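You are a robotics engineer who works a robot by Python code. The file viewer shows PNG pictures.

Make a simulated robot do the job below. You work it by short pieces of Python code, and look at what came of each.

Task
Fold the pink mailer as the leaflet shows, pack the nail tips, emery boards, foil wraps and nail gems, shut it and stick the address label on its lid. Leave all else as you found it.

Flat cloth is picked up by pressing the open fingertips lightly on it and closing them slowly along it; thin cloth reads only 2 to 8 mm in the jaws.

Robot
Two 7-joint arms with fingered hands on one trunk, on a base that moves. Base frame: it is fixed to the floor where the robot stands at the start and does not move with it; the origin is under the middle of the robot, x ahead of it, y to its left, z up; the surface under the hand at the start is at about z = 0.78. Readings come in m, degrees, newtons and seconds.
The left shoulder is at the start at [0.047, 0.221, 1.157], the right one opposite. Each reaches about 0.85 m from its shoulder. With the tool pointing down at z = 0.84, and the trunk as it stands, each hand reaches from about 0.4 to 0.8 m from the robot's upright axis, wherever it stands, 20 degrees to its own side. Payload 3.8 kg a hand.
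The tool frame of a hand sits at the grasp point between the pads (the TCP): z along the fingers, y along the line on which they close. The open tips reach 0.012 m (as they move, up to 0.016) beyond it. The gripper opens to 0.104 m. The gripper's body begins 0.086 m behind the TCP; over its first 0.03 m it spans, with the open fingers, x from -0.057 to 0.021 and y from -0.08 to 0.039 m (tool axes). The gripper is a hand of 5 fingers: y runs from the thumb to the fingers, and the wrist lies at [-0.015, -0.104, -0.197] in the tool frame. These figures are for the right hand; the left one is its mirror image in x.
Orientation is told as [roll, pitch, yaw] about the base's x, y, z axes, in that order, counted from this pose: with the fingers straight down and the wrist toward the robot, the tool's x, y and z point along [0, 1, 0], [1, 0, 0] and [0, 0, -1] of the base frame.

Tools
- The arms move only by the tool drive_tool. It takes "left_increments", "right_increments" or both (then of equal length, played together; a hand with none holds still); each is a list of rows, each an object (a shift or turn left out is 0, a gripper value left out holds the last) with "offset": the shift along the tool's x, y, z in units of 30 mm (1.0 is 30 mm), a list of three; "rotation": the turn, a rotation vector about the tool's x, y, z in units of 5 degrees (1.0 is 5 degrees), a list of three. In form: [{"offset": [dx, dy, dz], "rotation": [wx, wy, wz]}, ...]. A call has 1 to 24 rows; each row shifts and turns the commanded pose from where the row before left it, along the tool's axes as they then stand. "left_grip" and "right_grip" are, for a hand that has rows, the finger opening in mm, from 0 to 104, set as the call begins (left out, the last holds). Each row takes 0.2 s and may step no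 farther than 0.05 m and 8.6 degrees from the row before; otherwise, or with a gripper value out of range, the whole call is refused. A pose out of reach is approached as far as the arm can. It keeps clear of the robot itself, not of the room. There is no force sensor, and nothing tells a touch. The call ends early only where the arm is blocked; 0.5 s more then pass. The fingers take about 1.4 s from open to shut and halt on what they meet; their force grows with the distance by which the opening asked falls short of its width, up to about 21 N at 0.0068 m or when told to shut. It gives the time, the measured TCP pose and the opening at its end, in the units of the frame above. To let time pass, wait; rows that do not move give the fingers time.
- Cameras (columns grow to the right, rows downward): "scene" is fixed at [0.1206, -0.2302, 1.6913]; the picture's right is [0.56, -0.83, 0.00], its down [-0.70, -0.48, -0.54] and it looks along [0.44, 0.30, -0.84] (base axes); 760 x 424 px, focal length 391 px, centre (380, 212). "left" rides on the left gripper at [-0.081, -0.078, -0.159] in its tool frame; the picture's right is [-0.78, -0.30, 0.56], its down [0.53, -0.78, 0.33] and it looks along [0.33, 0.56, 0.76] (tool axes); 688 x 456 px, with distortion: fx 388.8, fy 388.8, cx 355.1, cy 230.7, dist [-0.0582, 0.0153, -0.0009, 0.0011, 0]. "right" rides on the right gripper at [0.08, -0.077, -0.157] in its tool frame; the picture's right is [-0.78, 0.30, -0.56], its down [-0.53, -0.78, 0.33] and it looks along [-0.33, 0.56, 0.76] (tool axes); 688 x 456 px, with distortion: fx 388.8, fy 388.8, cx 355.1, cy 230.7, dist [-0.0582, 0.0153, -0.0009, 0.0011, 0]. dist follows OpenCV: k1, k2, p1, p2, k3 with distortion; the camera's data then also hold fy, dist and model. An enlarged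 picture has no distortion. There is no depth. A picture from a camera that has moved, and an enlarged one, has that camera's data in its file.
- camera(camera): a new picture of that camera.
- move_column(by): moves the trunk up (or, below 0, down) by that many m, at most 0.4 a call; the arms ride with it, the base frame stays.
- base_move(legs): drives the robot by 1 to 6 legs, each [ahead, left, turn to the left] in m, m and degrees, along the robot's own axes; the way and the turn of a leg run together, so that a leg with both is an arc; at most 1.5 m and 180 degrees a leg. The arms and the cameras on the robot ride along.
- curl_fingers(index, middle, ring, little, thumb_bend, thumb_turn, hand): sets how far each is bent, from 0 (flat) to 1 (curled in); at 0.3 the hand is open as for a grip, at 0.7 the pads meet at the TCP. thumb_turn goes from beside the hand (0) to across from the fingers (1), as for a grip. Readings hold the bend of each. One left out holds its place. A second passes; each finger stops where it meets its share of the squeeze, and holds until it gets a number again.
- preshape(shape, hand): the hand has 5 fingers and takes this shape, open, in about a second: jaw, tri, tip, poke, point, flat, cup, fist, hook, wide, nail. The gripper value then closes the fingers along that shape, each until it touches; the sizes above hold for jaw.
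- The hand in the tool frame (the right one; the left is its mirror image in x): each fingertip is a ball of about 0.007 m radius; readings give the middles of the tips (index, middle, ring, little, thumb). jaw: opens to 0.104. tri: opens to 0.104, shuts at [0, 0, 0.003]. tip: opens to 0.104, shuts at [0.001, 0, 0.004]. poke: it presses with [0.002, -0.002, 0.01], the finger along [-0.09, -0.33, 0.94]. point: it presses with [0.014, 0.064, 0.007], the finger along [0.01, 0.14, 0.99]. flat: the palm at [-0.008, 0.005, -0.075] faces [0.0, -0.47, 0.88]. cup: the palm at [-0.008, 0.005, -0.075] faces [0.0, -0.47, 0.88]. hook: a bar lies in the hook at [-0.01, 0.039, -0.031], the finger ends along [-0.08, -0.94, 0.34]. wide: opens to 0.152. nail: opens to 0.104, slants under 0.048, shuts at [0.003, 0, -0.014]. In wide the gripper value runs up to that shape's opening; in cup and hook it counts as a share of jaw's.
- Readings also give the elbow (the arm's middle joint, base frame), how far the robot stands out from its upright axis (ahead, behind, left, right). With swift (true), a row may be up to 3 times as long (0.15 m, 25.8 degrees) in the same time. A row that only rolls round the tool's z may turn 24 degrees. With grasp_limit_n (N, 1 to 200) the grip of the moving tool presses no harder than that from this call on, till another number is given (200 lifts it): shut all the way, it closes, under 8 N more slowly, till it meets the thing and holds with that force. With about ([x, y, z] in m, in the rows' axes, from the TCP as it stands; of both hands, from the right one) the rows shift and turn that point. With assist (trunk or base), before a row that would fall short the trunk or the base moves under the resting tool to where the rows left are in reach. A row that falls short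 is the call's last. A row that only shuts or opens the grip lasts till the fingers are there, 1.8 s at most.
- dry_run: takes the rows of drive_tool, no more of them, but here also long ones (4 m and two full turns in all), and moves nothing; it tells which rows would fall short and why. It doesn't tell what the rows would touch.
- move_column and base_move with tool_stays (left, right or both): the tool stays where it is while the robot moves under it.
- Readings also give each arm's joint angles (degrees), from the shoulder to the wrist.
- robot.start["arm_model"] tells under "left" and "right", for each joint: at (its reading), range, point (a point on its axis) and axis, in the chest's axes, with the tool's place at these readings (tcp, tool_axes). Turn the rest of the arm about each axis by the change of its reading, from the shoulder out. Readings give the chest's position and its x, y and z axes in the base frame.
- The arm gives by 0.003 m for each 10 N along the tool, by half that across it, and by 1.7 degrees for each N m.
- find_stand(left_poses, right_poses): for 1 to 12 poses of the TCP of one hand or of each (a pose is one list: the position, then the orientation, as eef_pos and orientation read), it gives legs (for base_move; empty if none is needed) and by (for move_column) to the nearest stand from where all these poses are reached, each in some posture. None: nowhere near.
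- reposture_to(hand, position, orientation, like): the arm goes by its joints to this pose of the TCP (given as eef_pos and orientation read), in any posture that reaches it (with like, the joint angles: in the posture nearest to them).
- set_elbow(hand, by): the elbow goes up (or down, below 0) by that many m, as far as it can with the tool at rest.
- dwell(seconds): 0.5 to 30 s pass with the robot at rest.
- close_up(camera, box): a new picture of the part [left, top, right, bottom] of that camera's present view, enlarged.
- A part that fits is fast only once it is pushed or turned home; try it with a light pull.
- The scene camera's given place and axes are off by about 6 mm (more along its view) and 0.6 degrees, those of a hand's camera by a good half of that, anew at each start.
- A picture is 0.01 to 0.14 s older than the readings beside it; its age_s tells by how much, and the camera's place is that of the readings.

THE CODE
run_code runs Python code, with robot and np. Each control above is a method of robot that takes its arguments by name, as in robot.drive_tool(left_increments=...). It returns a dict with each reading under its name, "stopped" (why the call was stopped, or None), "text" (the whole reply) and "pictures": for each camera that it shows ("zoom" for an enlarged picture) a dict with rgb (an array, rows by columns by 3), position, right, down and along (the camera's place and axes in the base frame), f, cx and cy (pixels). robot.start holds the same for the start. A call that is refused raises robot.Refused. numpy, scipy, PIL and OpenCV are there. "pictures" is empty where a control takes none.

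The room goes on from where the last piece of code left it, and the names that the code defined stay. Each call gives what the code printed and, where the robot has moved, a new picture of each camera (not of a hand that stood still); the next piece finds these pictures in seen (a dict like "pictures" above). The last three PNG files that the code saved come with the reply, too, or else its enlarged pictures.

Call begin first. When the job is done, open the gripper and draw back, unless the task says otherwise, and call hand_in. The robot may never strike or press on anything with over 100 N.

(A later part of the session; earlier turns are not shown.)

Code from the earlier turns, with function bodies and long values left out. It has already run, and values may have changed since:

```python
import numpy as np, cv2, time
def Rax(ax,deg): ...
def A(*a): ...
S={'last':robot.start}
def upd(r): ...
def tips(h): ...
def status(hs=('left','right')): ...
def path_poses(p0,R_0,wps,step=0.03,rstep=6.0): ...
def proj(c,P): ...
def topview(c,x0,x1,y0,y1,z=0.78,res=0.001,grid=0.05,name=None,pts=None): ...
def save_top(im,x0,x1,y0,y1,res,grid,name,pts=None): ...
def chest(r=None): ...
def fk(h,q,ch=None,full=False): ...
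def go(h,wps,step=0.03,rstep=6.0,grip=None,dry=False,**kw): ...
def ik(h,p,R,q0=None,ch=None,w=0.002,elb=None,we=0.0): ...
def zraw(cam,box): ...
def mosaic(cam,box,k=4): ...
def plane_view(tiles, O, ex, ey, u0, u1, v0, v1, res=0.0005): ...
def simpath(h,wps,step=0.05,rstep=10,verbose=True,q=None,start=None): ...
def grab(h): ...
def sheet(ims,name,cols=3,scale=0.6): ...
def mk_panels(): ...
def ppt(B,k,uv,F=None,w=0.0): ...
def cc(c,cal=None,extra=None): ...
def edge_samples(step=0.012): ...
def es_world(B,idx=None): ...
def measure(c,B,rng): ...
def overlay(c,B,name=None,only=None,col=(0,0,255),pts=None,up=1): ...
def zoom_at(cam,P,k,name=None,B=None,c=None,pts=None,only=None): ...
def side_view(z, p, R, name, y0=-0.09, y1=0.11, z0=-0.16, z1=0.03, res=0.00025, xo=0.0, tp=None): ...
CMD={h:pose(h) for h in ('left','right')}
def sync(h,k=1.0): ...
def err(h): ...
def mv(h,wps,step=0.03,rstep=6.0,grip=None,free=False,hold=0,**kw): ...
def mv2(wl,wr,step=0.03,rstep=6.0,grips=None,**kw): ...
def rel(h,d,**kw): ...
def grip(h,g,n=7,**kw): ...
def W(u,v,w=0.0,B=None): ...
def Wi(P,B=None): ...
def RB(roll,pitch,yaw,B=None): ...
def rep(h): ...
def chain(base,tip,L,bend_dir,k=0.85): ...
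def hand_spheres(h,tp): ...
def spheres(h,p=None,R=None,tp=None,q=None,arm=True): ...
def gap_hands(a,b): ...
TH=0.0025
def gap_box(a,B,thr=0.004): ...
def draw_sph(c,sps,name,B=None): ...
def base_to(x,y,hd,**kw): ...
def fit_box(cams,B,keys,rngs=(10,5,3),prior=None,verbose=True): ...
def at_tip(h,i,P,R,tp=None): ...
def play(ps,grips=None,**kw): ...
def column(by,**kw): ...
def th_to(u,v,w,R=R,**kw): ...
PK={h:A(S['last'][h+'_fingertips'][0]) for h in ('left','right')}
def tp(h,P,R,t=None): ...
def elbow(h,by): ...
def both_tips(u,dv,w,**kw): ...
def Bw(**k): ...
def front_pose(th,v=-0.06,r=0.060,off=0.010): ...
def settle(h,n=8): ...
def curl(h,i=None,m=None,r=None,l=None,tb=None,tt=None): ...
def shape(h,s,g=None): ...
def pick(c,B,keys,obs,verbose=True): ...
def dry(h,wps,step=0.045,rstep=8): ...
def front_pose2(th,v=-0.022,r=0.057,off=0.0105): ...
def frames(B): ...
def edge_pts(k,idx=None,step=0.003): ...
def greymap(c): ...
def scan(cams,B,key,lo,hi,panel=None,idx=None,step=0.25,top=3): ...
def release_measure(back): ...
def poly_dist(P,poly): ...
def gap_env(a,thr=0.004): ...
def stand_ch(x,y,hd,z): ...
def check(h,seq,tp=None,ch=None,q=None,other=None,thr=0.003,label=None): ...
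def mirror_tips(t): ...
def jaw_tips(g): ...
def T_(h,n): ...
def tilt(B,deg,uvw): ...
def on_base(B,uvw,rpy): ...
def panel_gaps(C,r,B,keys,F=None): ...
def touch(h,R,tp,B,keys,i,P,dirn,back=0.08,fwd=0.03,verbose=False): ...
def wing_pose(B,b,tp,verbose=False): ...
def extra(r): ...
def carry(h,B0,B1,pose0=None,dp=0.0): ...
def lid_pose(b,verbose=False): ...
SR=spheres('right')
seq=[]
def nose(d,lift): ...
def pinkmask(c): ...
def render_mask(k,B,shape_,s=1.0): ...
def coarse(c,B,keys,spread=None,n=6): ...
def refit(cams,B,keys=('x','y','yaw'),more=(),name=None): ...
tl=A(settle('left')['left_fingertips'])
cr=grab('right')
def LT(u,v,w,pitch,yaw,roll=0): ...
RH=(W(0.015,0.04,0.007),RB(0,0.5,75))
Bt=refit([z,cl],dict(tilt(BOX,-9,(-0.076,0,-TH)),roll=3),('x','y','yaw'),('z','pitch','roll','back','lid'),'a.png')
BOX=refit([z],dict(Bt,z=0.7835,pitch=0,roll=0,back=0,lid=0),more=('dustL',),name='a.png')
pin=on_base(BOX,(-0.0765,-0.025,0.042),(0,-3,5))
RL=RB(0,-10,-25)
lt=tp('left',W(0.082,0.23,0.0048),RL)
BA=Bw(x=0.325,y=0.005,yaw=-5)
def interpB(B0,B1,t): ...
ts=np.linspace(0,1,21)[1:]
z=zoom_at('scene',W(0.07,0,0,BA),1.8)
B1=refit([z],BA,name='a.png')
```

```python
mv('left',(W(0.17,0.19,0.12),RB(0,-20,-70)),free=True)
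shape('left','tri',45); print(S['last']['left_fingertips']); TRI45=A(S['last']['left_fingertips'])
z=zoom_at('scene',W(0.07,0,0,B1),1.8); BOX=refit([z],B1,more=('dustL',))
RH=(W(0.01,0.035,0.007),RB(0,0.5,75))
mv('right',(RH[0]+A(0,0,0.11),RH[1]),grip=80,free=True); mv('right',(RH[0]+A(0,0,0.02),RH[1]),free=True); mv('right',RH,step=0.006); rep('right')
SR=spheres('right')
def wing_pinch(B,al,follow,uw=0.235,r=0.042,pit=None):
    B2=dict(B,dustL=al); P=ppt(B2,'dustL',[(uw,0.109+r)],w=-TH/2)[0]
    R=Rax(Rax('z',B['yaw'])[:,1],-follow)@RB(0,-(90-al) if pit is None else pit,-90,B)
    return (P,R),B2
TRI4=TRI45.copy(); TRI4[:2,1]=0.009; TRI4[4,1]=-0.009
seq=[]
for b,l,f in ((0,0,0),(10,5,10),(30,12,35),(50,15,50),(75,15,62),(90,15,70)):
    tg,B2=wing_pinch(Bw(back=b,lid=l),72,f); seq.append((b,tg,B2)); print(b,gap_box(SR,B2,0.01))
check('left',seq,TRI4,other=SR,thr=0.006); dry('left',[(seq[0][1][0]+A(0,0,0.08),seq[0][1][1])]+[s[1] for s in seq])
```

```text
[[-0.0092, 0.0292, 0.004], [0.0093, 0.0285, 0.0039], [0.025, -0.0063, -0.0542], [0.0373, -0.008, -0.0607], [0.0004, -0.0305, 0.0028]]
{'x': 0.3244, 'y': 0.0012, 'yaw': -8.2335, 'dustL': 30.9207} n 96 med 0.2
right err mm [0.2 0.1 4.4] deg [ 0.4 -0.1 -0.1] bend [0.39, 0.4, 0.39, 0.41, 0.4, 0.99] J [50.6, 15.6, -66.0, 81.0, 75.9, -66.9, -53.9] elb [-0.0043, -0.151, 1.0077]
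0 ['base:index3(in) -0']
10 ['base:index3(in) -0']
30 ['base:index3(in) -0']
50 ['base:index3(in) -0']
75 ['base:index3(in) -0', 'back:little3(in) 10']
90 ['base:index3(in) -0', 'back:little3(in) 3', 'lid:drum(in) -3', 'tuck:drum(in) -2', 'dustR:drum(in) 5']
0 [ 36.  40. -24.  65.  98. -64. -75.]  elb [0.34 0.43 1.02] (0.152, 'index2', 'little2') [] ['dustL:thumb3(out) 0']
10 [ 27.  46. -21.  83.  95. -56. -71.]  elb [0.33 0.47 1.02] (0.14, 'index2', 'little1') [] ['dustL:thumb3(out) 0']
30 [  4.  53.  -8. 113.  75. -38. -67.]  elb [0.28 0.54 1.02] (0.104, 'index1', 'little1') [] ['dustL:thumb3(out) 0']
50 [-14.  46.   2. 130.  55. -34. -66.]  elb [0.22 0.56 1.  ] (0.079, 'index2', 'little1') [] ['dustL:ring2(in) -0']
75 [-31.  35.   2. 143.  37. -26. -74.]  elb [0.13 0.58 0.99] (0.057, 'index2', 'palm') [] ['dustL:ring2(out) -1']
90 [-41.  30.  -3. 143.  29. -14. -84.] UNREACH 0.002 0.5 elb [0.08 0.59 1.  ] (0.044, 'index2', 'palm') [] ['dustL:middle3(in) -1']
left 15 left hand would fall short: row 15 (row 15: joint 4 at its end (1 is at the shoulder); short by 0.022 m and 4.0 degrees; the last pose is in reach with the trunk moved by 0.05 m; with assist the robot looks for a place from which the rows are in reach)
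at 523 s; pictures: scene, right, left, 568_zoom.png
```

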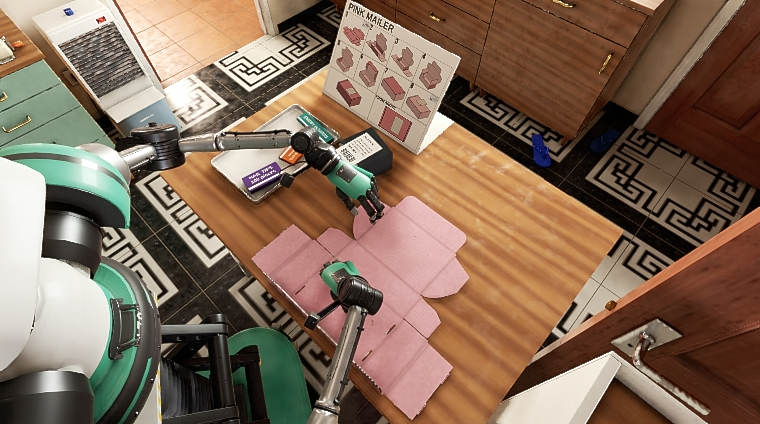

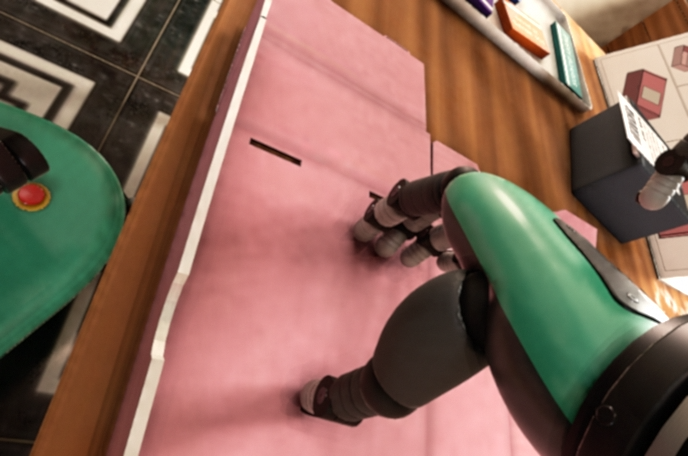

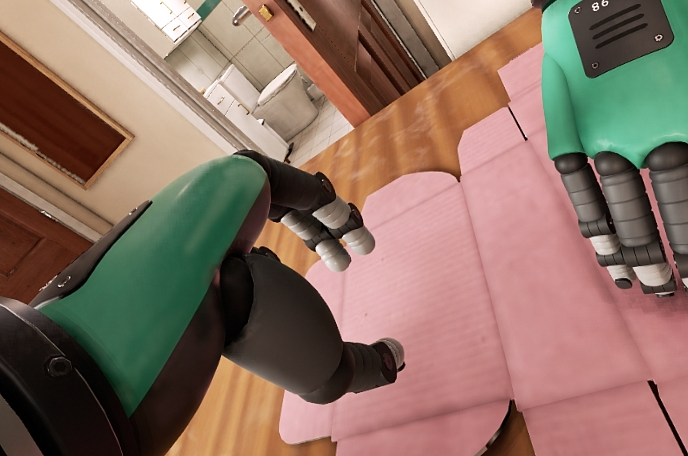

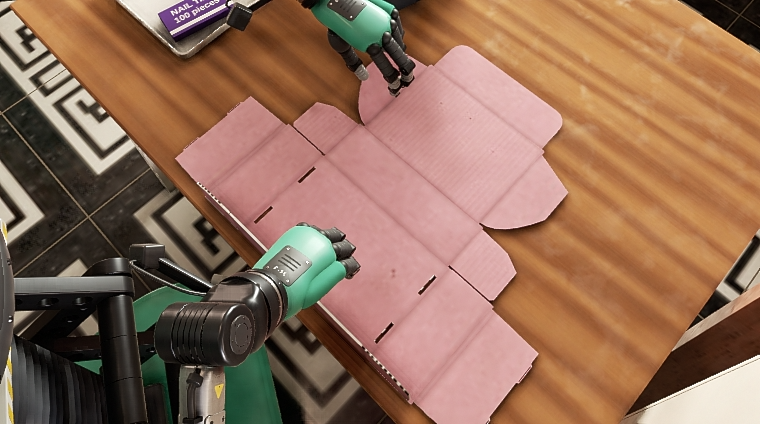

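```python
R35=RB(0,-35,-90)
def thumb_at(u,v,w,R=R35): return at_tip('left',4,W(u,v,w),R,TRI45[4])
tg55,B55=wing_pinch(BOX,55,0)
wps=[thumb_at(0.23,0.19,0.07),thumb_at(0.235,0.185,0.016),thumb_at(0.235,0.168,0.016),tg55]
check('left',[(i,w_,BOX) for i,w_ in enumerate(wps)],TRI45,thr=0.006); print(Wi(tg55[0]+TRI45@tg55[1].T))
```

```text
0 [ 25.  42.  -8.  68. 113. -71. -85.]  elb [0.32 0.46 1.01]  [] []
1 [ 29.  37. -10.  55. 112. -72. -94.]  elb [0.32 0.43 1.  ]  ['DISP:palm 14'] []
2 [ 30.  35. -11.  55. 111. -71. -94.]  elb [0.32 0.43 1.  ]  [] []
3 [ 31.  34. -12.  54. 111. -70. -94.]  elb [0.33 0.42 1.  ]  ['DISP:palm 13'] ['dustL:thumb2(out) 3']
[[0.2264 0.1072 0.0467]
 [0.2449 0.1078 0.0464]
 [0.2606 0.1697 0.074 ]
 [0.2729 0.1748 0.0784]
 [0.236  0.1568 0.0134]]
at 523 s; pictures: none, as the robot has not moved
```

```python
mv('left',wps[0],free=True); mv('left',wps[1],step=0.015,free=True); mv('left',wps[2:],step=0.008); rep('left')
grip('left',0,10); r=settle('left'); print(r['left_fingertips']); rep('left')
z=zoom_at('scene',W(0.1,0,0.03),1.8); B1=refit([z],Bw(dustL=55),name='a.png')
BOX=dict(B1)
wps=[wing_pinch(Bw(back=b,lid=l),al,f)[0] for b,l,al,f in ((3,2,62,3),(10,5,70,9),(20,9,72,18),(30,12,72,25))]
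mv('left',wps,step=0.008,rstep=3); rep('left'); rep('right')
z=zoom_at('scene',W(0.1,0,0.05),1.8); cl=grab('left')
B1=refit([z,cl],Bw(back=30,lid=12,dustL=72),more=('back','lid'),name='b.png')
```

```text
left err mm [-0.5  0.3 -0.4] deg [-0.  -0.1 -0.4] bend [0.53, 0.53, 0.95, 0.96, 0.53, 1.0] J [32.3, 35.9, -16.0, 53.5, 114.5, -69.1, -95.1] elb [0.3306, 0.4204, 1.0004]
[[-0.0087, -0.0028, 0.0026], [0.0073, -0.0019, 0.0007], [0.025, -0.0048, -0.0643], [0.037, -0.0065, -0.0706], [-0.0015, -0.0155, 0.0021]]
left err mm [ 1.9  0.6 -0.8] deg [-0.1  0.2 -0.2] bend [0.72, 0.73, 1.0, 1.0, 0.62, 1.0] J [32.5, 35.8, -16.0, 53.2, 114.4, -69.1, -94.9] elb [0.3322, 0.4195, 0.9994]
{'x': 0.3246, 'y': 0.0014, 'yaw': -8.1352} n 90 med 0.24
left err mm [ 1.6 -0.8 -1. ] deg [ 0.1  0.1 -0.2] bend [0.73, 0.73, 1.0, 1.0, 0.62, 1.0] J [13.8, 60.4, -18.2, 108.5, 87.6, -38.6, -62.6] elb [0.3149, 0.5388, 1.0546]
right err mm [0.4 0.9 3.4] deg [ 0.7 -0.3  0.1] bend [0.39, 0.39, 0.39, 0.41, 0.4, 0.99] J [50.4, 15.7, -65.8, 81.1, 76.2, -66.8, -54.2] elb [-0.0076, -0.1529, 1.007]
{'x': 0.3243, 'y': 0.0016, 'yaw': -7.3521, 'back': 30.7911, 'lid': 8.1464} n 84 med 0.24
at 537 s; pictures: scene, left, a.png, b.png
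```

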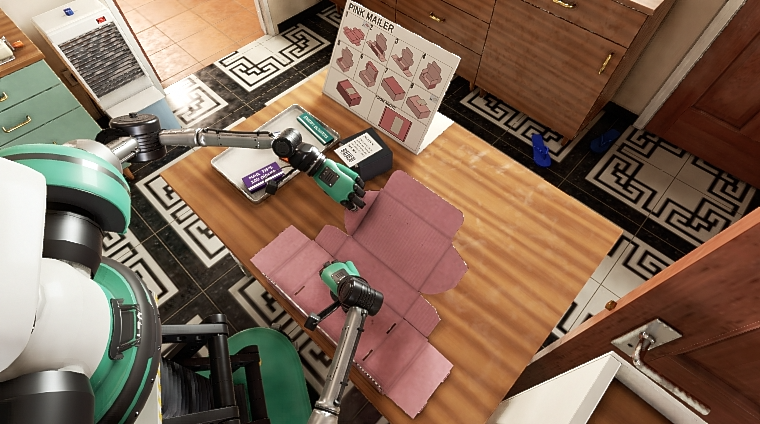

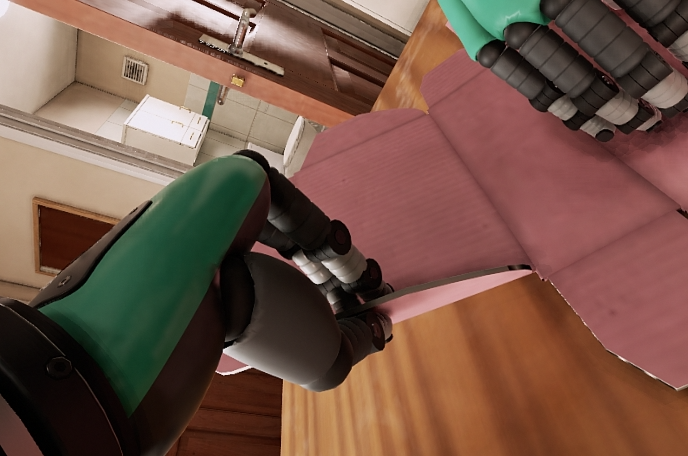

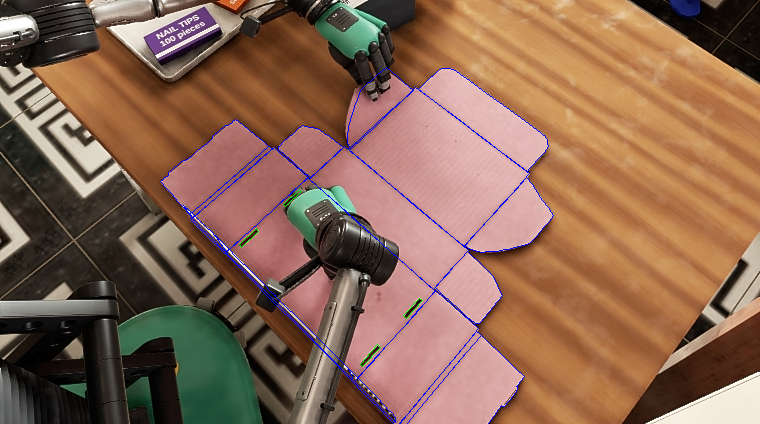

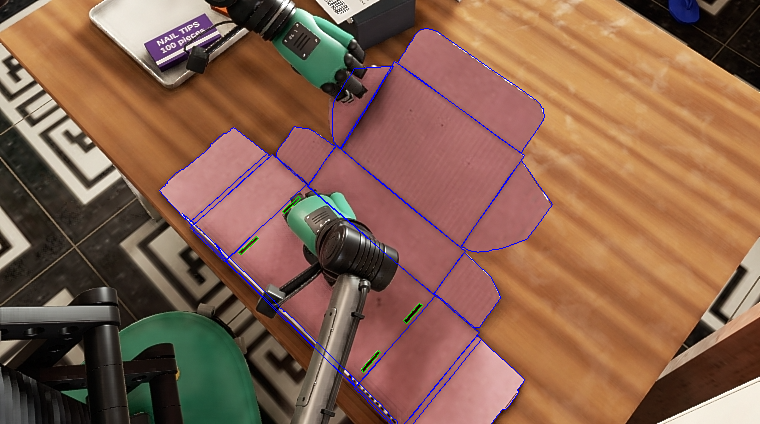

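```python
BOX=dict(B1)
wps=[wing_pinch(Bw(back=b,lid=l),al,f)[0] for b,l,al,f in ((42,10,73,31),(54,11,74,37),(66,11,74,42),(78,11,74,46))]
if dry('left',wps): mv('left',wps,step=0.008,rstep=3)
rep('left'); rep('right')
z=zoom_at('scene',W(0.05,0,0.08),1.8); cl=grab('left')
B1=refit([z,cl],Bw(back=78,lid=11,dustL=65),more=('back','lid'),name='b.png')
```

```text
left 4 every row is in reach
left err mm [ 0.  -0.8  2. ] deg [ 0.  -0.7 -0.7] bend [0.73, 0.73, 1.0, 1.0, 0.62, 1.0] J [-24.3, 57.4, 1.1, 144.2, 30.1, -32.2, -32.8] elb [0.2291, 0.5994, 1.0505]
right err mm [0.1 0.3 3.2] deg [ 0.7 -0.3  0.1] bend [0.39, 0.39, 0.39, 0.41, 0.4, 0.99] J [50.4, 15.7, -65.9, 81.1, 76.2, -66.8, -54.2] elb [-0.0036, -0.1518, 1.0065]
{'x': 0.3247, 'y': 0.0011, 'yaw': -5.6159, 'back': 73.5667, 'lid': 14.3287} n 83 med 0.47
at 541 s; pictures: scene, left, b.png
```

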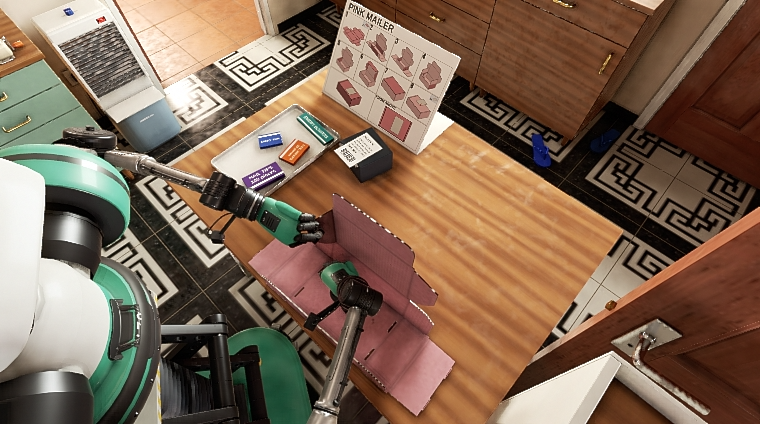

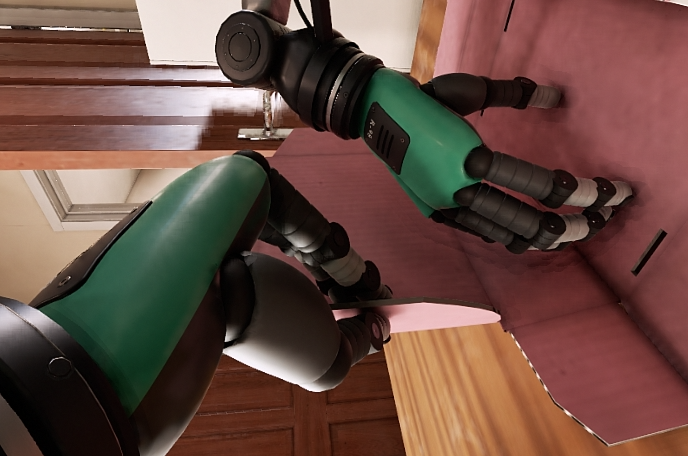

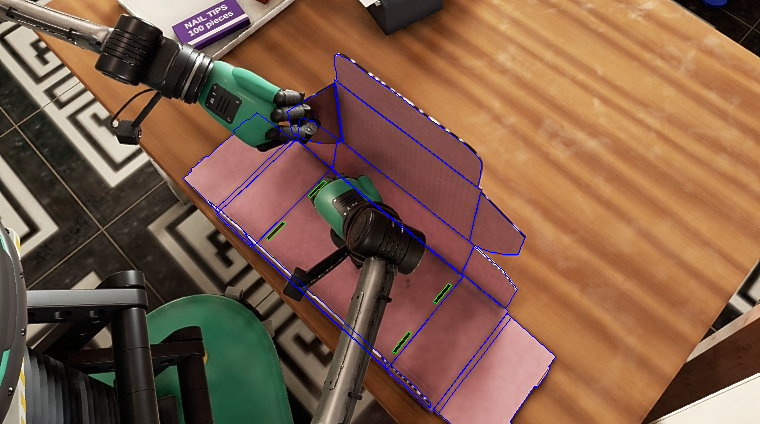

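```python
upd(robot.dwell(seconds=10))
BOX=dict(B1)
mv('left',[wing_pinch(Bw(back=b,lid=l),74,f)[0] for b,l,f in ((68,8,42),(56,0,36))],step=0.008,rstep=3); rep('left')
rel('right',(0,0,0.02),step=0.008); mv('right',(CMD['right'][0]+A(-0.03,-0.02,0.10),None),free=True)
z=zoom_at('scene',W(0.05,0,0.08),1.8); cl=grab('left')
B1=refit([z,cl],Bw(back=56,lid=0,dustL=65),more=('back','lid'),name='b.png'); BOX=dict(B1)
ch=stand_ch(-0.11,0.26,-35,1.203)
BS=at_tip('right',1,W(-0.0855,0.075,0.012),RB(0,-40,12),T_('right',4)[1])
check('right',[('stop',BS,Bw(back=112,lid=16))],T_('right',4),ch,thr=0.02)
SR=spheres('right',*BS,tp=T_('right',4),arm=False)
seq=[]
for b,l,f in ((56,0,36),(75,12,42),(90,15,48),(105,16,55),(114,16,60)):
    tg,B2=wing_pinch(Bw(back=b,lid=l),74,f); seq.append((b,tg,dict(B2,dustL=64)))
check('left',seq,None,ch,other=SR,thr=0.01);
```

```text
left err mm [0.6 0.5 1.1] deg [ 0.   0.1 -0.3] bend [0.72, 0.73, 1.0, 1.0, 0.61, 1.0] J [-4.3, 69.0, -7.6, 128.8, 57.1, -29.6, -35.2] elb [0.2946, 0.5806, 1.0894]
{'x': 0.4437, 'y': -0.0842, 'yaw': 41.2389, 'back': 50.7995, 'lid': 0.5484} n 115 med 0.33
stop [  48.   11.  -30.   33.  109.  -79. -107.]  elb [-0.05 -0.1   1.01]  ['table:thumb3 -4'] ['base:middle3(in) 8', 'front:middle2(out) -8', 'fearL:index2(out) 19']
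56 [ 23.  23. -27. 115. -11. -73.   1.]  elb [0.19 0.44 0.95] (0.201, 'cam', 'index1') [] ['dustL:middle3(in) -7']
75 [ 26.  15. -38. 113. -25. -80.   3.]  elb [0.18 0.4  0.94] (0.152, 'index2', 'middle1') [] ['dustL:middle3(out) -7']
90 [ 27.  10. -46. 107. -35. -82.   5.]  elb [0.17 0.37 0.94] (0.11, 'index1', 'index1') [] ['dustL:middle3(out) -7']
105 [ 28.   5. -54.  99. -44. -83.   8.]  elb [0.16 0.35 0.94] (0.063, 'index1', 'index1') [] ['dustL:middle3(out) -6']
114 [ 29.   3. -58.  92. -48. -84.  10.]  elb [0.15 0.34 0.94] (0.036, 'index1', 'index1') [] ['dustL:middle3(in) -6']
at 556 s; pictures: scene, right, left, b.png
```

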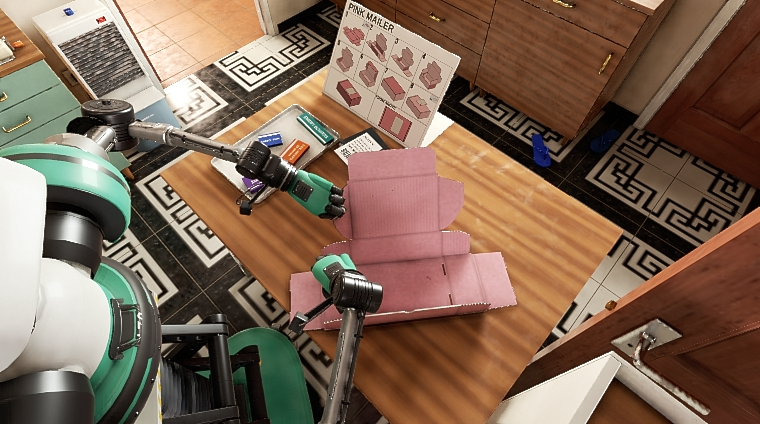

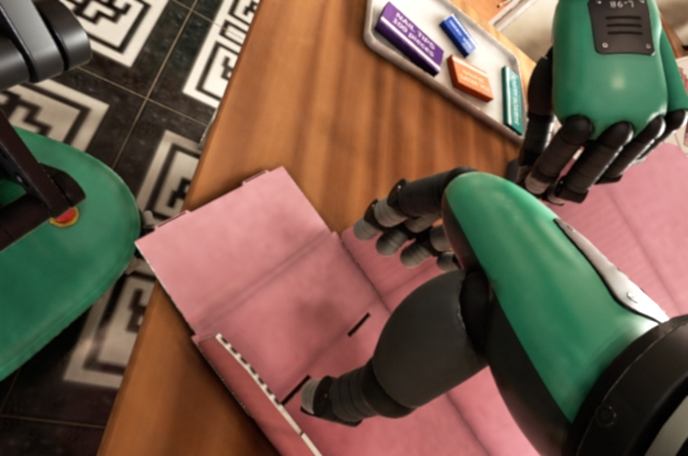

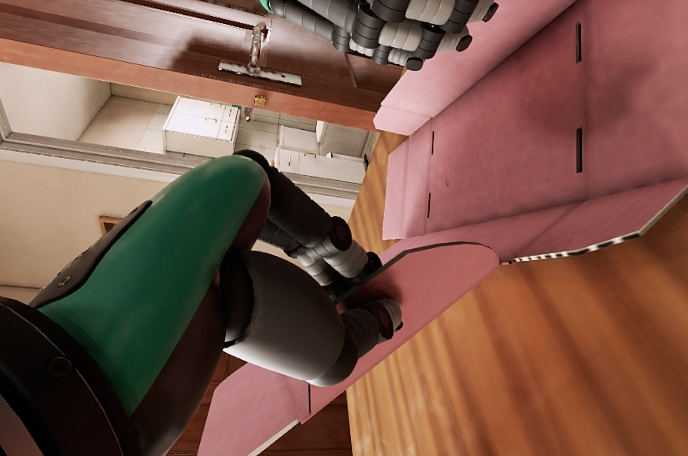

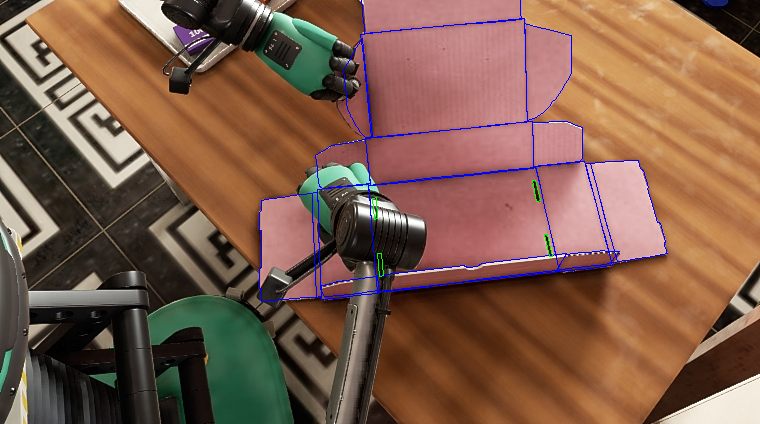

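```python
grip('left',50,9)
p,R_=CMD['left']
mv('left',[(p-R_[:,2]*0.04,R_),(p-R_[:,2]*0.09+A(0,0,0.02),R_)],step=0.012)
upd(robot.dwell(seconds=1.5))
z=zoom_at('scene',W(0.05,0,0.08),1.8); cl=grab('left'); cr=grab('right')
BOX=refit([z,cl],dict(BOX,dustL=20),('x','y','yaw','back','dustL'),more=('lid',),name='b.png'); overlay(cl,BOX,'a.png'); scan([z,cr,cl],BOX,'front',70,110)
```

```text
NOTE ['left hand out of reach, approached as far as the arm can: row 10 (row 10: joint 4 at its end (1 is at the shoulder); short by 0.008 m and 0.0 degrees)']
errs {'left': array([ 5.7607, -2.2399, -6.8006])}
Traceback (most recent call last):
  File "code93", line 4, in <module>
    mv('left',[(p-R_[:,2]*0.04,R_),(p-R_[:,2]*0.09+A(0,0,0.02),R_)],step=0.012)
    ~~^^^^^^^^^^^^^^^^^^^^^^^^^^^^^^^^^^^^^^^^^^^^^^^^^^^^^^^^^^^^^^^^^^^^^^^^^
  File "code27", line 29, in mv
    r=play({h:ps},{h:grip},**kw)
  File "code32", line 20, in play
    raise RuntimeError('stopped: '+str(r['stopped'])+str(ex))
RuntimeError: stopped: None['left hand out of reach, approached as far as the arm can: row 10 (row 10: joint 4 at its end (1 is at the shoulder); short by 0.008 m and 0.0 degrees)']
at 562 s; pictures: scene, left
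```

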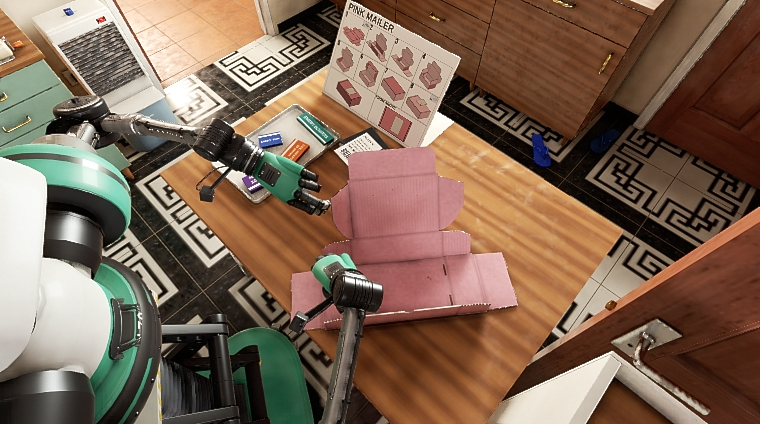

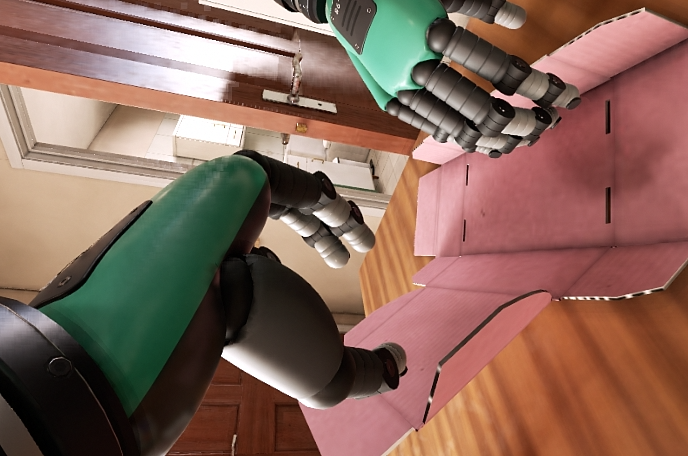

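```python
upd(robot.dwell(seconds=1.0))
z=zoom_at('scene',W(0.05,0,0.08),1.8); cl=grab('left'); cr=grab('right')
BOX=refit([z,cl],dict(BOX,dustL=20),('x','y','yaw','back','dustL'),more=('lid',),name='b.png'); overlay(cl,BOX,'a.png'); scan([z,cr,cl],BOX,'front',70,110)
zoom_at('scene',A(0.62,0.38,0.8),3.0,'c.png');
```

```text
{'x': 0.4442, 'y': -0.086, 'yaw': 40.9176, 'back': 48.6447, 'dustL': 47.6576, 'lid': -0.0494} n 141 med 0.42
front [(np.float64(88.8), np.float32(0.45)), (np.float64(99.2), np.float32(0.02)), (np.float64(104.2), np.float32(0.02))]
at 563 s; pictures: scene, b.png, a.png, c.png
```

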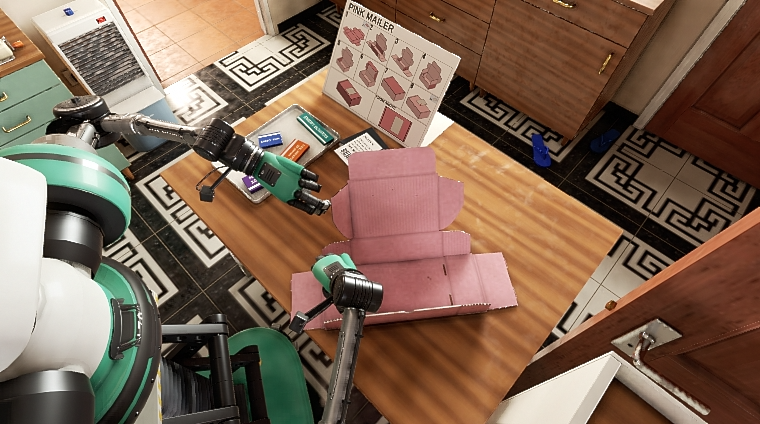

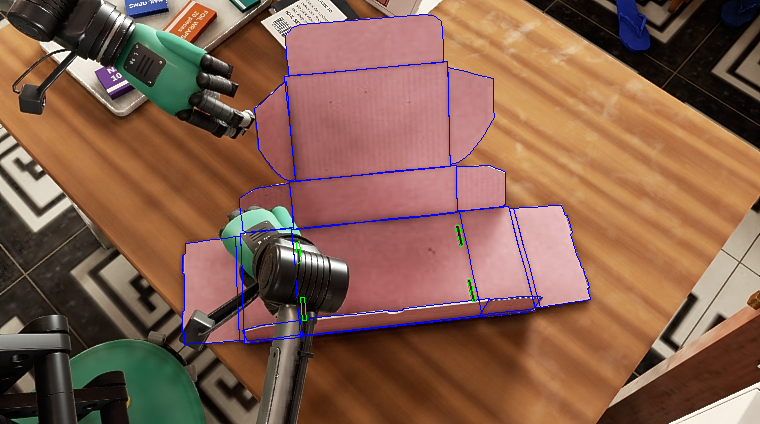

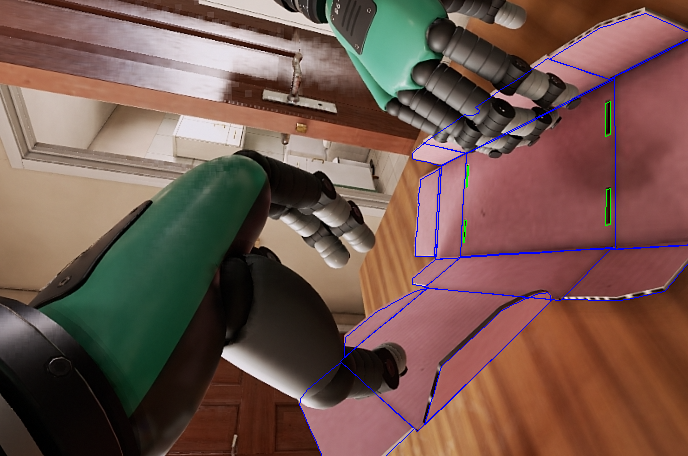

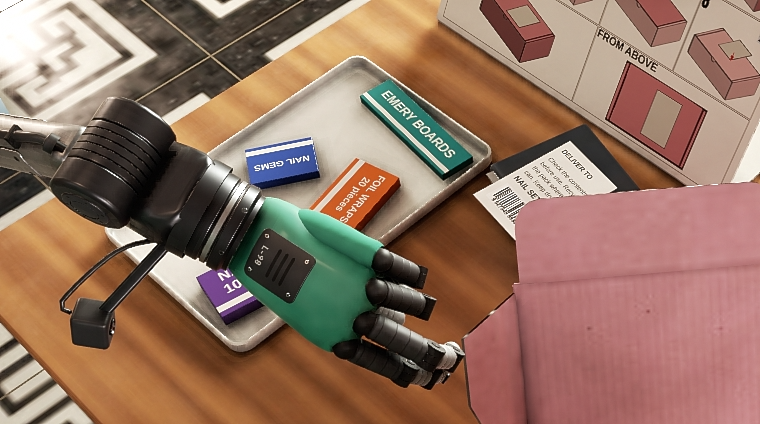

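```python
BOX['lid']=0.0; BOX['front']=88.5
BA=Bw(x=0.355,y=-0.05,yaw=79.5)
FLATL=tl.copy()
def back_push(B,b,v=0.0,r=0.060,yaw=-160,tp_=None):
    B2=dict(B,back=b); P=ppt(B2,'back',[(0.076+r,v)],w=-0.0105)[0]
    return at_tip('left',1,P,RB(0,np.interp(b,[45,90,115],[-25,-20,-12]),yaw,B),(FLATL if tp_ is None else tp_)[1]),B2
for st in ((-0.12,0.16,-20,1.2),(-0.10,0.14,-15,1.22)):
    ch=stand_ch(*st); print(st)
    pin=on_base(BOX,(-0.0765,-0.025,0.042),(0,-3,5))
    q=check('right',[(t,carry('right',BOX,interpB(BOX,BA,t),pin),interpB(BOX,BA,t)) for t in (0,0.5,1,1.3)],T_('right',4),ch)
    RH=(W(-0.022,0.0,0.008,BA),RB(0,0,-15,BA))
    check('right',[('hold',RH,dict(BA,back=113))],T_('right',15),ch,q=q,thr=0.012)
    SR=spheres('right',*RH,tp=T_('right',15),arm=False)
    check('left',[(b,*back_push(BA,b)) for b in (45,70,90,113)],FLATL,ch,other=SR,thr=0.008)
```

```text
(-0.12, 0.16, -20, 1.2)
0 [ 56.  28. -50.  64.  81. -61. -50.]  elb [ 0.01 -0.25  1.04]  [] ['front:thumb3(out) -1']
0.5 [ 58.  25. -50.  56.  88. -73. -72.]  elb [ 0.02 -0.24  1.05]  [] ['front:thumb3(out) -1']
1 [ 62.  20. -52.  49.  91. -84. -89.]  elb [ 0.04 -0.22  1.06]  [] ['front:thumb3(out) -1']
1.3 [ 64.  17. -54.  45.  91. -90. -97.]  elb [ 0.06 -0.21  1.06]  [] ['front:thumb3(out) -1']
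hold [ 49.  25. -51.  73.  77. -67. -58.]  elb [-0.   -0.23  1.01]  ['table:index3 -1'] ['base:index3(in) -3']
45 [  1.  29.  -8.  95.  86. -54. -73.]  elb [0.05 0.48 0.94] (0.093, 'middle3', 'index1') ['table:thumb2 -5'] ['back:middle3(out) 1', 'lid:index2(out) -1']
70 [  2.  30. -10. 101.  79. -55. -63.]  elb [0.05 0.48 0.94] (0.074, 'middle3', 'index1') [] ['back:middle3(out) 1', 'lid:middle3(out) 6']
90 [  4.  30. -13. 103.  73. -55. -56.]  elb [0.06 0.48 0.94] (0.055, 'middle3', 'index1') [] ['back:middle3(out) 1', 'lid:middle3(out) 7']
113 [  9.  29. -17. 106.  61. -61. -43.]  elb [0.08 0.46 0.94] (0.031, 'middle3', 'index1') [] ['back:middle3(out) 1', 'lid:middle3(out) 7']
(-0.1, 0.14, -15, 1.22)
0 [ 47.  37. -49.  75.  80. -56. -45.]  elb [ 0.01 -0.28  1.05]  [] ['front:thumb3(out) -1']
0.5 [ 49.  35. -48.  69.  89. -68. -66.]  elb [ 0.02 -0.27  1.05]  [] ['front:thumb3(out) -1']
1 [ 52.  30. -50.  63.  92. -79. -83.]  elb [ 0.04 -0.26  1.06]  [] ['front:thumb3(out) -1']
1.3 [ 54.  28. -53.  61.  93. -86. -91.]  elb [ 0.06 -0.25  1.06]  [] ['front:thumb3(out) -1']
hold [ 41.  33. -50.  82.  76. -63. -53.]  elb [ 0.   -0.26  1.02]  ['table:index3 -1'] ['base:index3(in) -3']
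45 [  2.  26. -10.  91.  85. -57. -78.]  elb [0.04 0.46 0.95] (0.093, 'middle3', 'index1') ['table:thumb2 -5'] ['back:middle3(out) 1', 'lid:index2(out) -1']
70 [  3.  27. -12.  97.  79. -57. -69.]  elb [0.04 0.46 0.95] (0.074, 'middle3', 'index1') [] ['back:middle3(out) 1', 'lid:middle3(out) 6']
90 [  4.  26. -15. 100.  73. -57. -62.]  elb [0.05 0.46 0.95] (0.055, 'middle3', 'index1') [] ['back:middle3(out) 1', 'lid:middle3(out) 7']
113 [  8.  25. -19. 103.  61. -62. -49.]  elb [0.06 0.44 0.95] (0.031, 'middle3', 'index1') [] ['back:middle3(out) 1', 'lid:middle3(out) 7']
at 563 s; pictures: none, as the robot has not moved
```

```python
mv('left',(A(0.45,0.27,1.0),RB(0,-15,-100)),free=True)
rel('right',(-0.02,-0.05,0.03),free=True)
base_to(-0.12,0.16,-20); status()
shape('left','point'); r=curl('left',0.03,0.0,0.0,0.0); FLATL=A(r['left_fingertips']); print(FLATL)
pin=on_base(BOX,(-0.0765,-0.025,0.042),(0,-3,5))
mv('right',(pin[0]+A(0,0,0.08),pin[1]),grip=45,free=True); mv('right',pin,step=0.015,free=True); grip('right',0,9)
z=zoom_at('scene',W(0.05,0,0.05),1.8); BOX=refit([z],BOX)
def drag(h,B0,B1,n=None,lift=0.0):
    P=CMD[h]; n=n or int(max(abs(B1['yaw']-B0['yaw'])/2.5,np.hypot(B1['x']-B0['x'],B1['y']-B0['y'])/0.007,2))
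    ps=[carry(h,B0,interpB(B0,B1,t),P) for t in np.linspace(0,1,n+1)[1:]]
    r=play({h:ps}); print(r[h+'_elbow'])
drag('right',BOX,BA)
z=zoom_at('scene',W(0.03,0,0.05,BA),1.7); B1=refit([z],BA,name='a.png')
```

```text
NOTE ['left hand out of reach, approached as far as the arm can: row 3 (row 3: joint 4 at its end (1 is at the shoulder); short by 0.016 m and 6.0 degrees)']
errs {'left': array([ -17.9, -104. ,   15.9])}
Traceback (most recent call last):
  File "code96", line 2, in <module>
    mv('left',(A(0.45,0.27,1.0),RB(0,-15,-100)),free=True)
    ~~^^^^^^^^^^^^^^^^^^^^^^^^^^^^^^^^^^^^^^^^^^^^^^^^^^^^
  File "code27", line 29, in mv
    r=play({h:ps},{h:grip},**kw)
  File "code32", line 20, in play
    raise RuntimeError('stopped: '+str(r['stopped'])+str(ex))
RuntimeError: stopped: None['left hand out of reach, approached as far as the arm can: row 3 (row 3: joint 4 at its end (1 is at the shoulder); short by 0.016 m and 6.0 degrees)']
at 564 s; pictures: scene, left
```

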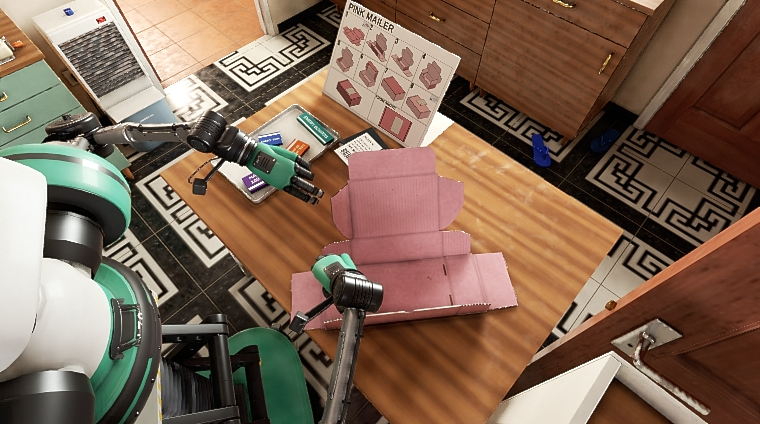

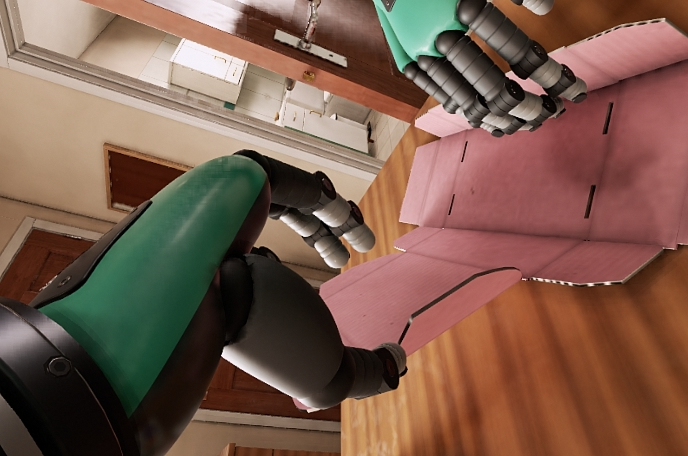

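```python
rel('right',(-0.02,-0.03,0.03),free=True)
bx,by,bh=S['last']['robot x, y, heading']; base_to(bx,by,-20); base_to(-0.12,0.16,-20); status()
mv('left',(A(0.40,0.28,0.98),RB(0,-15,-100)),free=True)
shape('left','point'); r=curl('left',0.03,0.0,0.0,0.0); FLATL=A(r['left_fingertips']); print(FLATL)
pin=on_base(BOX,(-0.0765,-0.025,0.042),(0,-3,5))
mv('right',(pin[0]+A(0,0,0.11),pin[1]),grip=45,free=True); mv('right',pin,step=0.015,free=True); grip('right',0,9)
z=zoom_at('scene',W(0.05,0,0.05),1.8); BOX=refit([z],BOX)
def drag(h,B0,B1,n=None,lift=0.0):
    P=CMD[h]; n=n or int(max(abs(B1['yaw']-B0['yaw'])/2.5,np.hypot(B1['x']-B0['x'],B1['y']-B0['y'])/0.007,2))
    ps=[carry(h,B0,interpB(B0,B1,t),P) for t in np.linspace(0,1,n+1)[1:]]
    r=play({h:ps}); print(r[h+'_elbow'])
drag('right',BOX,BA)
z=zoom_at('scene',W(0.03,0,0.05,BA),1.7); B1=refit([z],BA,name='a.png')
```

```text
[-0.0392, 0.2149, -19.7] None
[-0.1218, 0.1643, -19.7] None
left [0.3432, 0.2541, 1.0162] [29.1, -15.9, -78.2] open 0.0493 tri J [-29.3, 59.3, 32.7, 143.9, 68.1, -47.2, -30.1] elb [0.0238, 0.6241, 1.0748]
right [0.2581, 0.0377, 0.9403] [0.1, 0.4, 84.0] open 0.0795 jaw J [56.8, 29.3, -55.6, 103.5, 84.8, -81.6, -42.4] elb [0.0067, -0.247, 1.0462]
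t 567.9 stopped None base [-0.1218, 0.1643, -19.7] chest [-0.1263, 0.1637, 1.2051]
[[-0.0118  0.093  -0.0215]
 [ 0.011   0.0994 -0.014 ]
 [ 0.0323  0.0907 -0.0185]
 [ 0.0542  0.0763 -0.0364]
 [-0.0177  0.0309 -0.0278]]
{'x': 0.4443, 'y': -0.084, 'yaw': 41.1239} n 76 med 0.25
[0.0449, -0.2065, 1.0639]
{'x': 0.3718, 'y': -0.0489, 'yaw': 69.3508} n 89 med 0.72
at 590 s; pictures: scene, right, left, a.png
```

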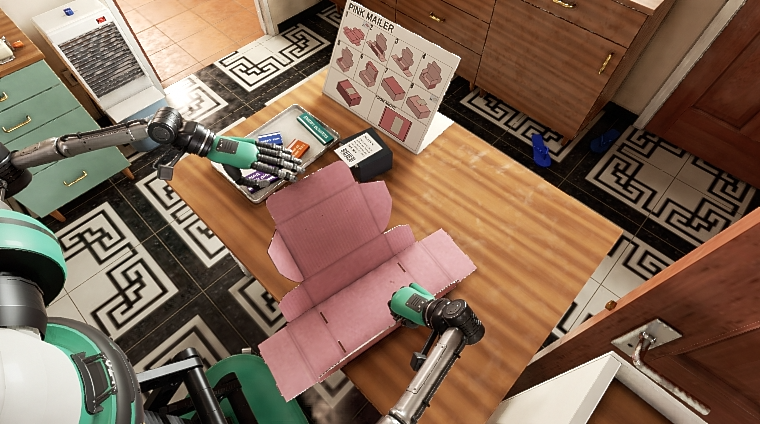

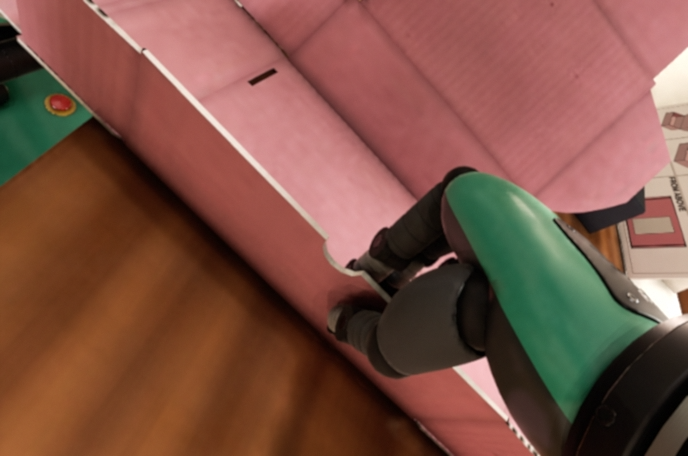

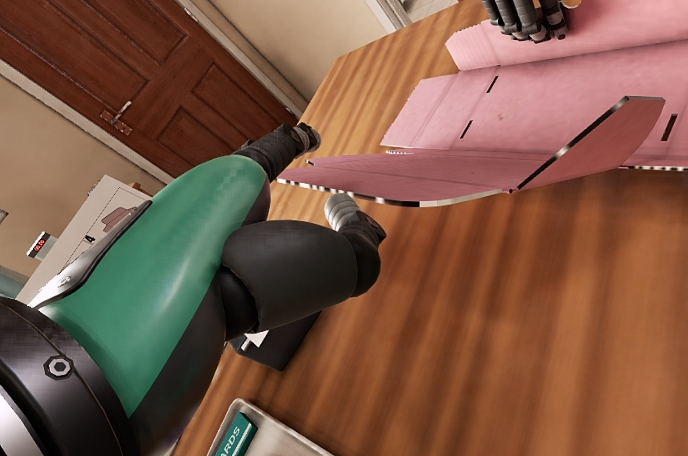

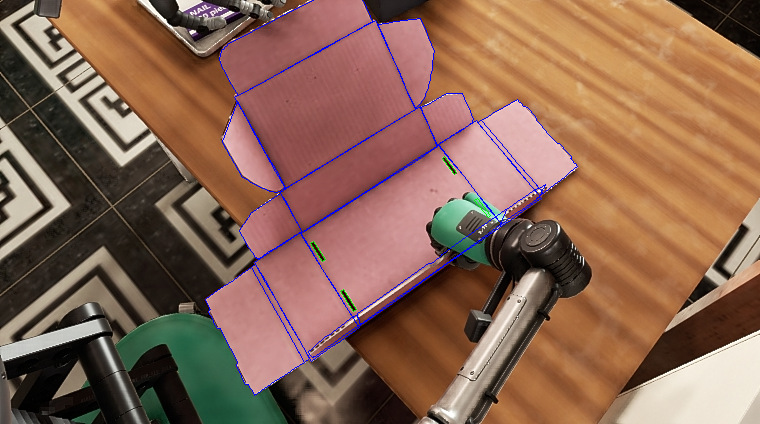

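```python
mv('left',(A(0.36,0.36,0.98),RB(0,-15,-150,BA)),free=True)
z=zoom_at('scene',W(0.03,0,0.05,BA),1.7); B1=refit([z],B1)
drag('right',B1,dict(BA,yaw=80.5))
grip('right',40,7); rel('right',(0,0,0.08),step=0.02)
z=zoom_at('scene',W(0.03,0,0.05,BA),1.7); BOX=refit([z],BA,more=('back','lid'),name='a.png')
RH=(W(-0.022,0.0,0.007),RB(0,0.5,-12))
mv('right',(RH[0]+A(0,0,0.10),RH[1]),grip=20,free=True); mv('right',(RH[0]+A(0,0,0.02),RH[1]),free=True); mv('right',RH,step=0.006); rep('right')
def back_push(B,b,v=0.0,r=0.060,yaw=-165,tp_=None):
    B2=dict(B,back=b); P=ppt(B2,'back',[(0.076+r,v)],w=-0.0105)[0]
    return at_tip('left',1,P,RB(0,np.interp(b,[45,65,90,115],[-14,-20,-20,-12]),yaw,B),(FLATL if tp_ is None else tp_)[1]),B2
FLATL=A(S['last']['left_fingertips'])
t0=back_push(BOX,40)[0]; ub=Rax('z',BOX['yaw'])[:,0]
app=[(t0[0]+ub*0.12+A(0,0,0.10),t0[1]),(t0[0]+ub*0.07+A(0,0,0.035),t0[1]),(t0[0]+ub*0.02+A(0,0,0.002),t0[1]),t0]
check('left',[(i,w_,BOX) for i,w_ in enumerate(path_poses(*CMD['left'],app,0.05,20))],thr=0.015)
```

```text
{'x': 0.3711, 'y': -0.0492, 'yaw': 69.8208} n 93 med 0.69
[0.0748, -0.1835, 1.0827]
{'x': 0.3498, 'y': -0.0533, 'yaw': 84.7277, 'back': 45.6211, 'lid': 0.2693} n 98 med 0.41
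right err mm [1.8 0.8 4.4] deg [-0.1  0.3 -0.1] bend [0.63, 0.63, 0.62, 0.63, 0.62, 1.0] J [52.3, 23.4, -53.2, 66.3, 82.1, -71.6, -67.7] elb [0.0082, -0.2186, 1.026]
0 [-23.  57.  30. 117. 102. -65. -51.]  elb [0.03 0.61 1.06]  [] []
1 [-19.  58.  20. 115. 100. -61. -55.]  elb [0.04 0.61 1.06]  [] ['tuck:index2(out) 12']
2 [-13.  56.   9. 112.  97. -60. -58.]  elb [0.05 0.6  1.04]  [] []
3 [ -9.  53.   1. 110.  92. -57. -58.]  elb [0.05 0.58 1.02]  [] []
4 [ -5.  48.  -6. 107.  88. -54. -59.]  elb [0.05 0.56 1.  ]  [] []
5 [ -1.  45. -11. 105.  83. -53. -57.]  elb [0.06 0.55 0.99]  [] []
6 [  1.  42. -15. 103.  79. -52. -56.]  elb [0.06 0.53 0.98]  [] []
7 [  3.  40. -17. 103.  76. -51. -54.]  elb [0.07 0.52 0.97]  [] ['back:middle3(out) 6', 'lid:index2(out) 4']
at 600 s; pictures: scene, right, left, a.png
```

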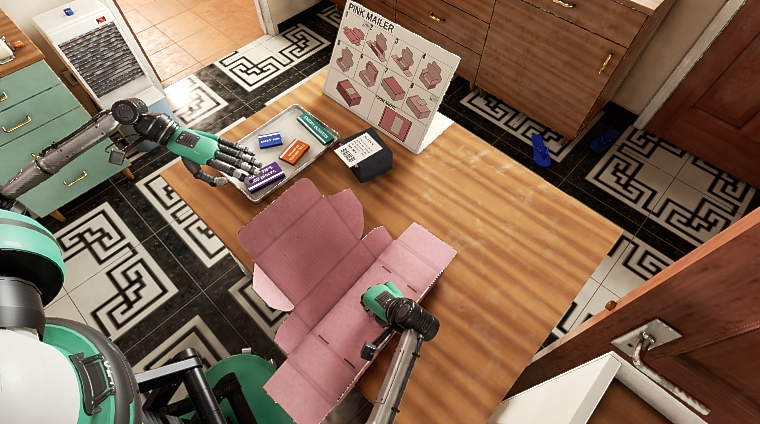

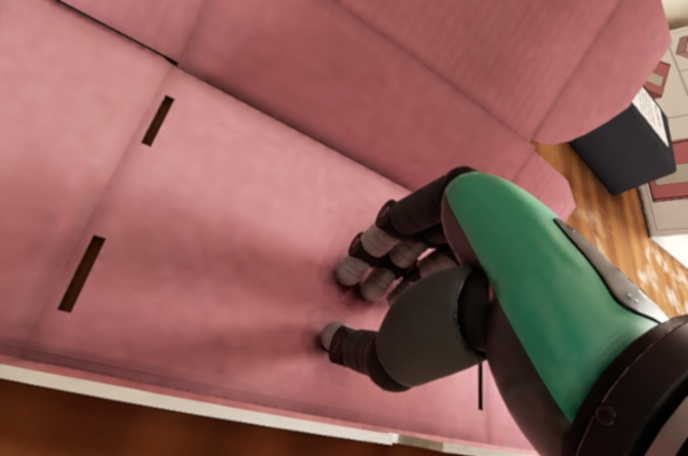

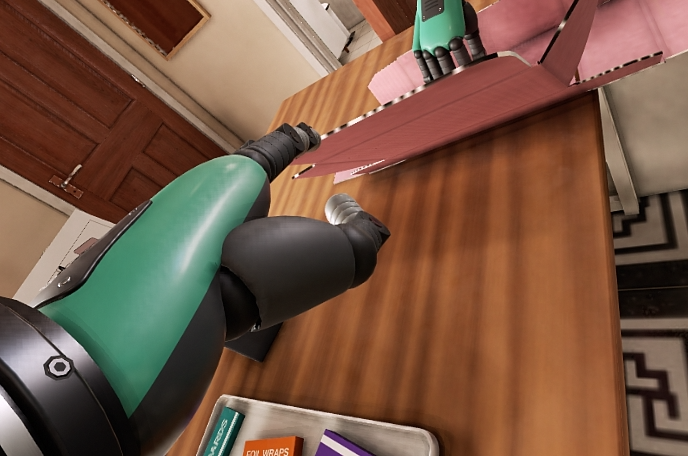

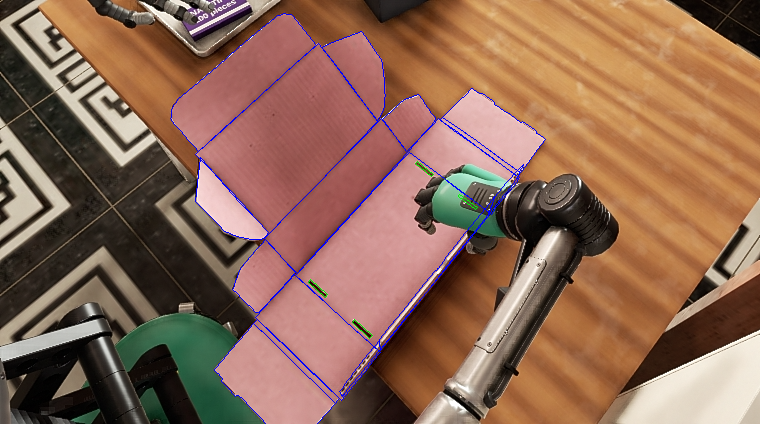

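```python
mv('left',(CMD['left'][0]+ub*0.03+A(0,0,-0.03),None)); mv('left',app[:2],free=True); mv('left',app[2:],step=0.012)
mv('left',[back_push(BOX,b)[0] for b in (50,60,70,80,90)],step=0.007,rstep=3); rep('left'); rep('right')
z=zoom_at('scene',W(0.03,0,0.08),1.7); B1=refit([z],Bw(back=88,lid=0),more=('back','lid'),name='a.png')
```

```text
left err mm [ 0.9  2.6 -1.1] deg [-0.2  0.1 -0.2] bend [0.03, 0.01, 0.0, 0.0, 1.0, 0.6] J [6.0, 37.5, -21.0, 103.7, 77.6, -46.6, -53.5] elb [0.0738, 0.5075, 0.9627]
right err mm [1.6 1.5 5.6] deg [ 0.3  0.1 -0.1] bend [0.63, 0.63, 0.62, 0.63, 0.61, 1.0] J [52.2, 23.5, -53.0, 66.3, 82.4, -71.6, -67.9] elb [0.0079, -0.2194, 1.0269]
{'x': 0.3499, 'y': -0.0535, 'yaw': 84.7327, 'back': 86.1438, 'lid': 1.438} n 83 med 0.48
at 609 s; pictures: scene, left, a.png
```

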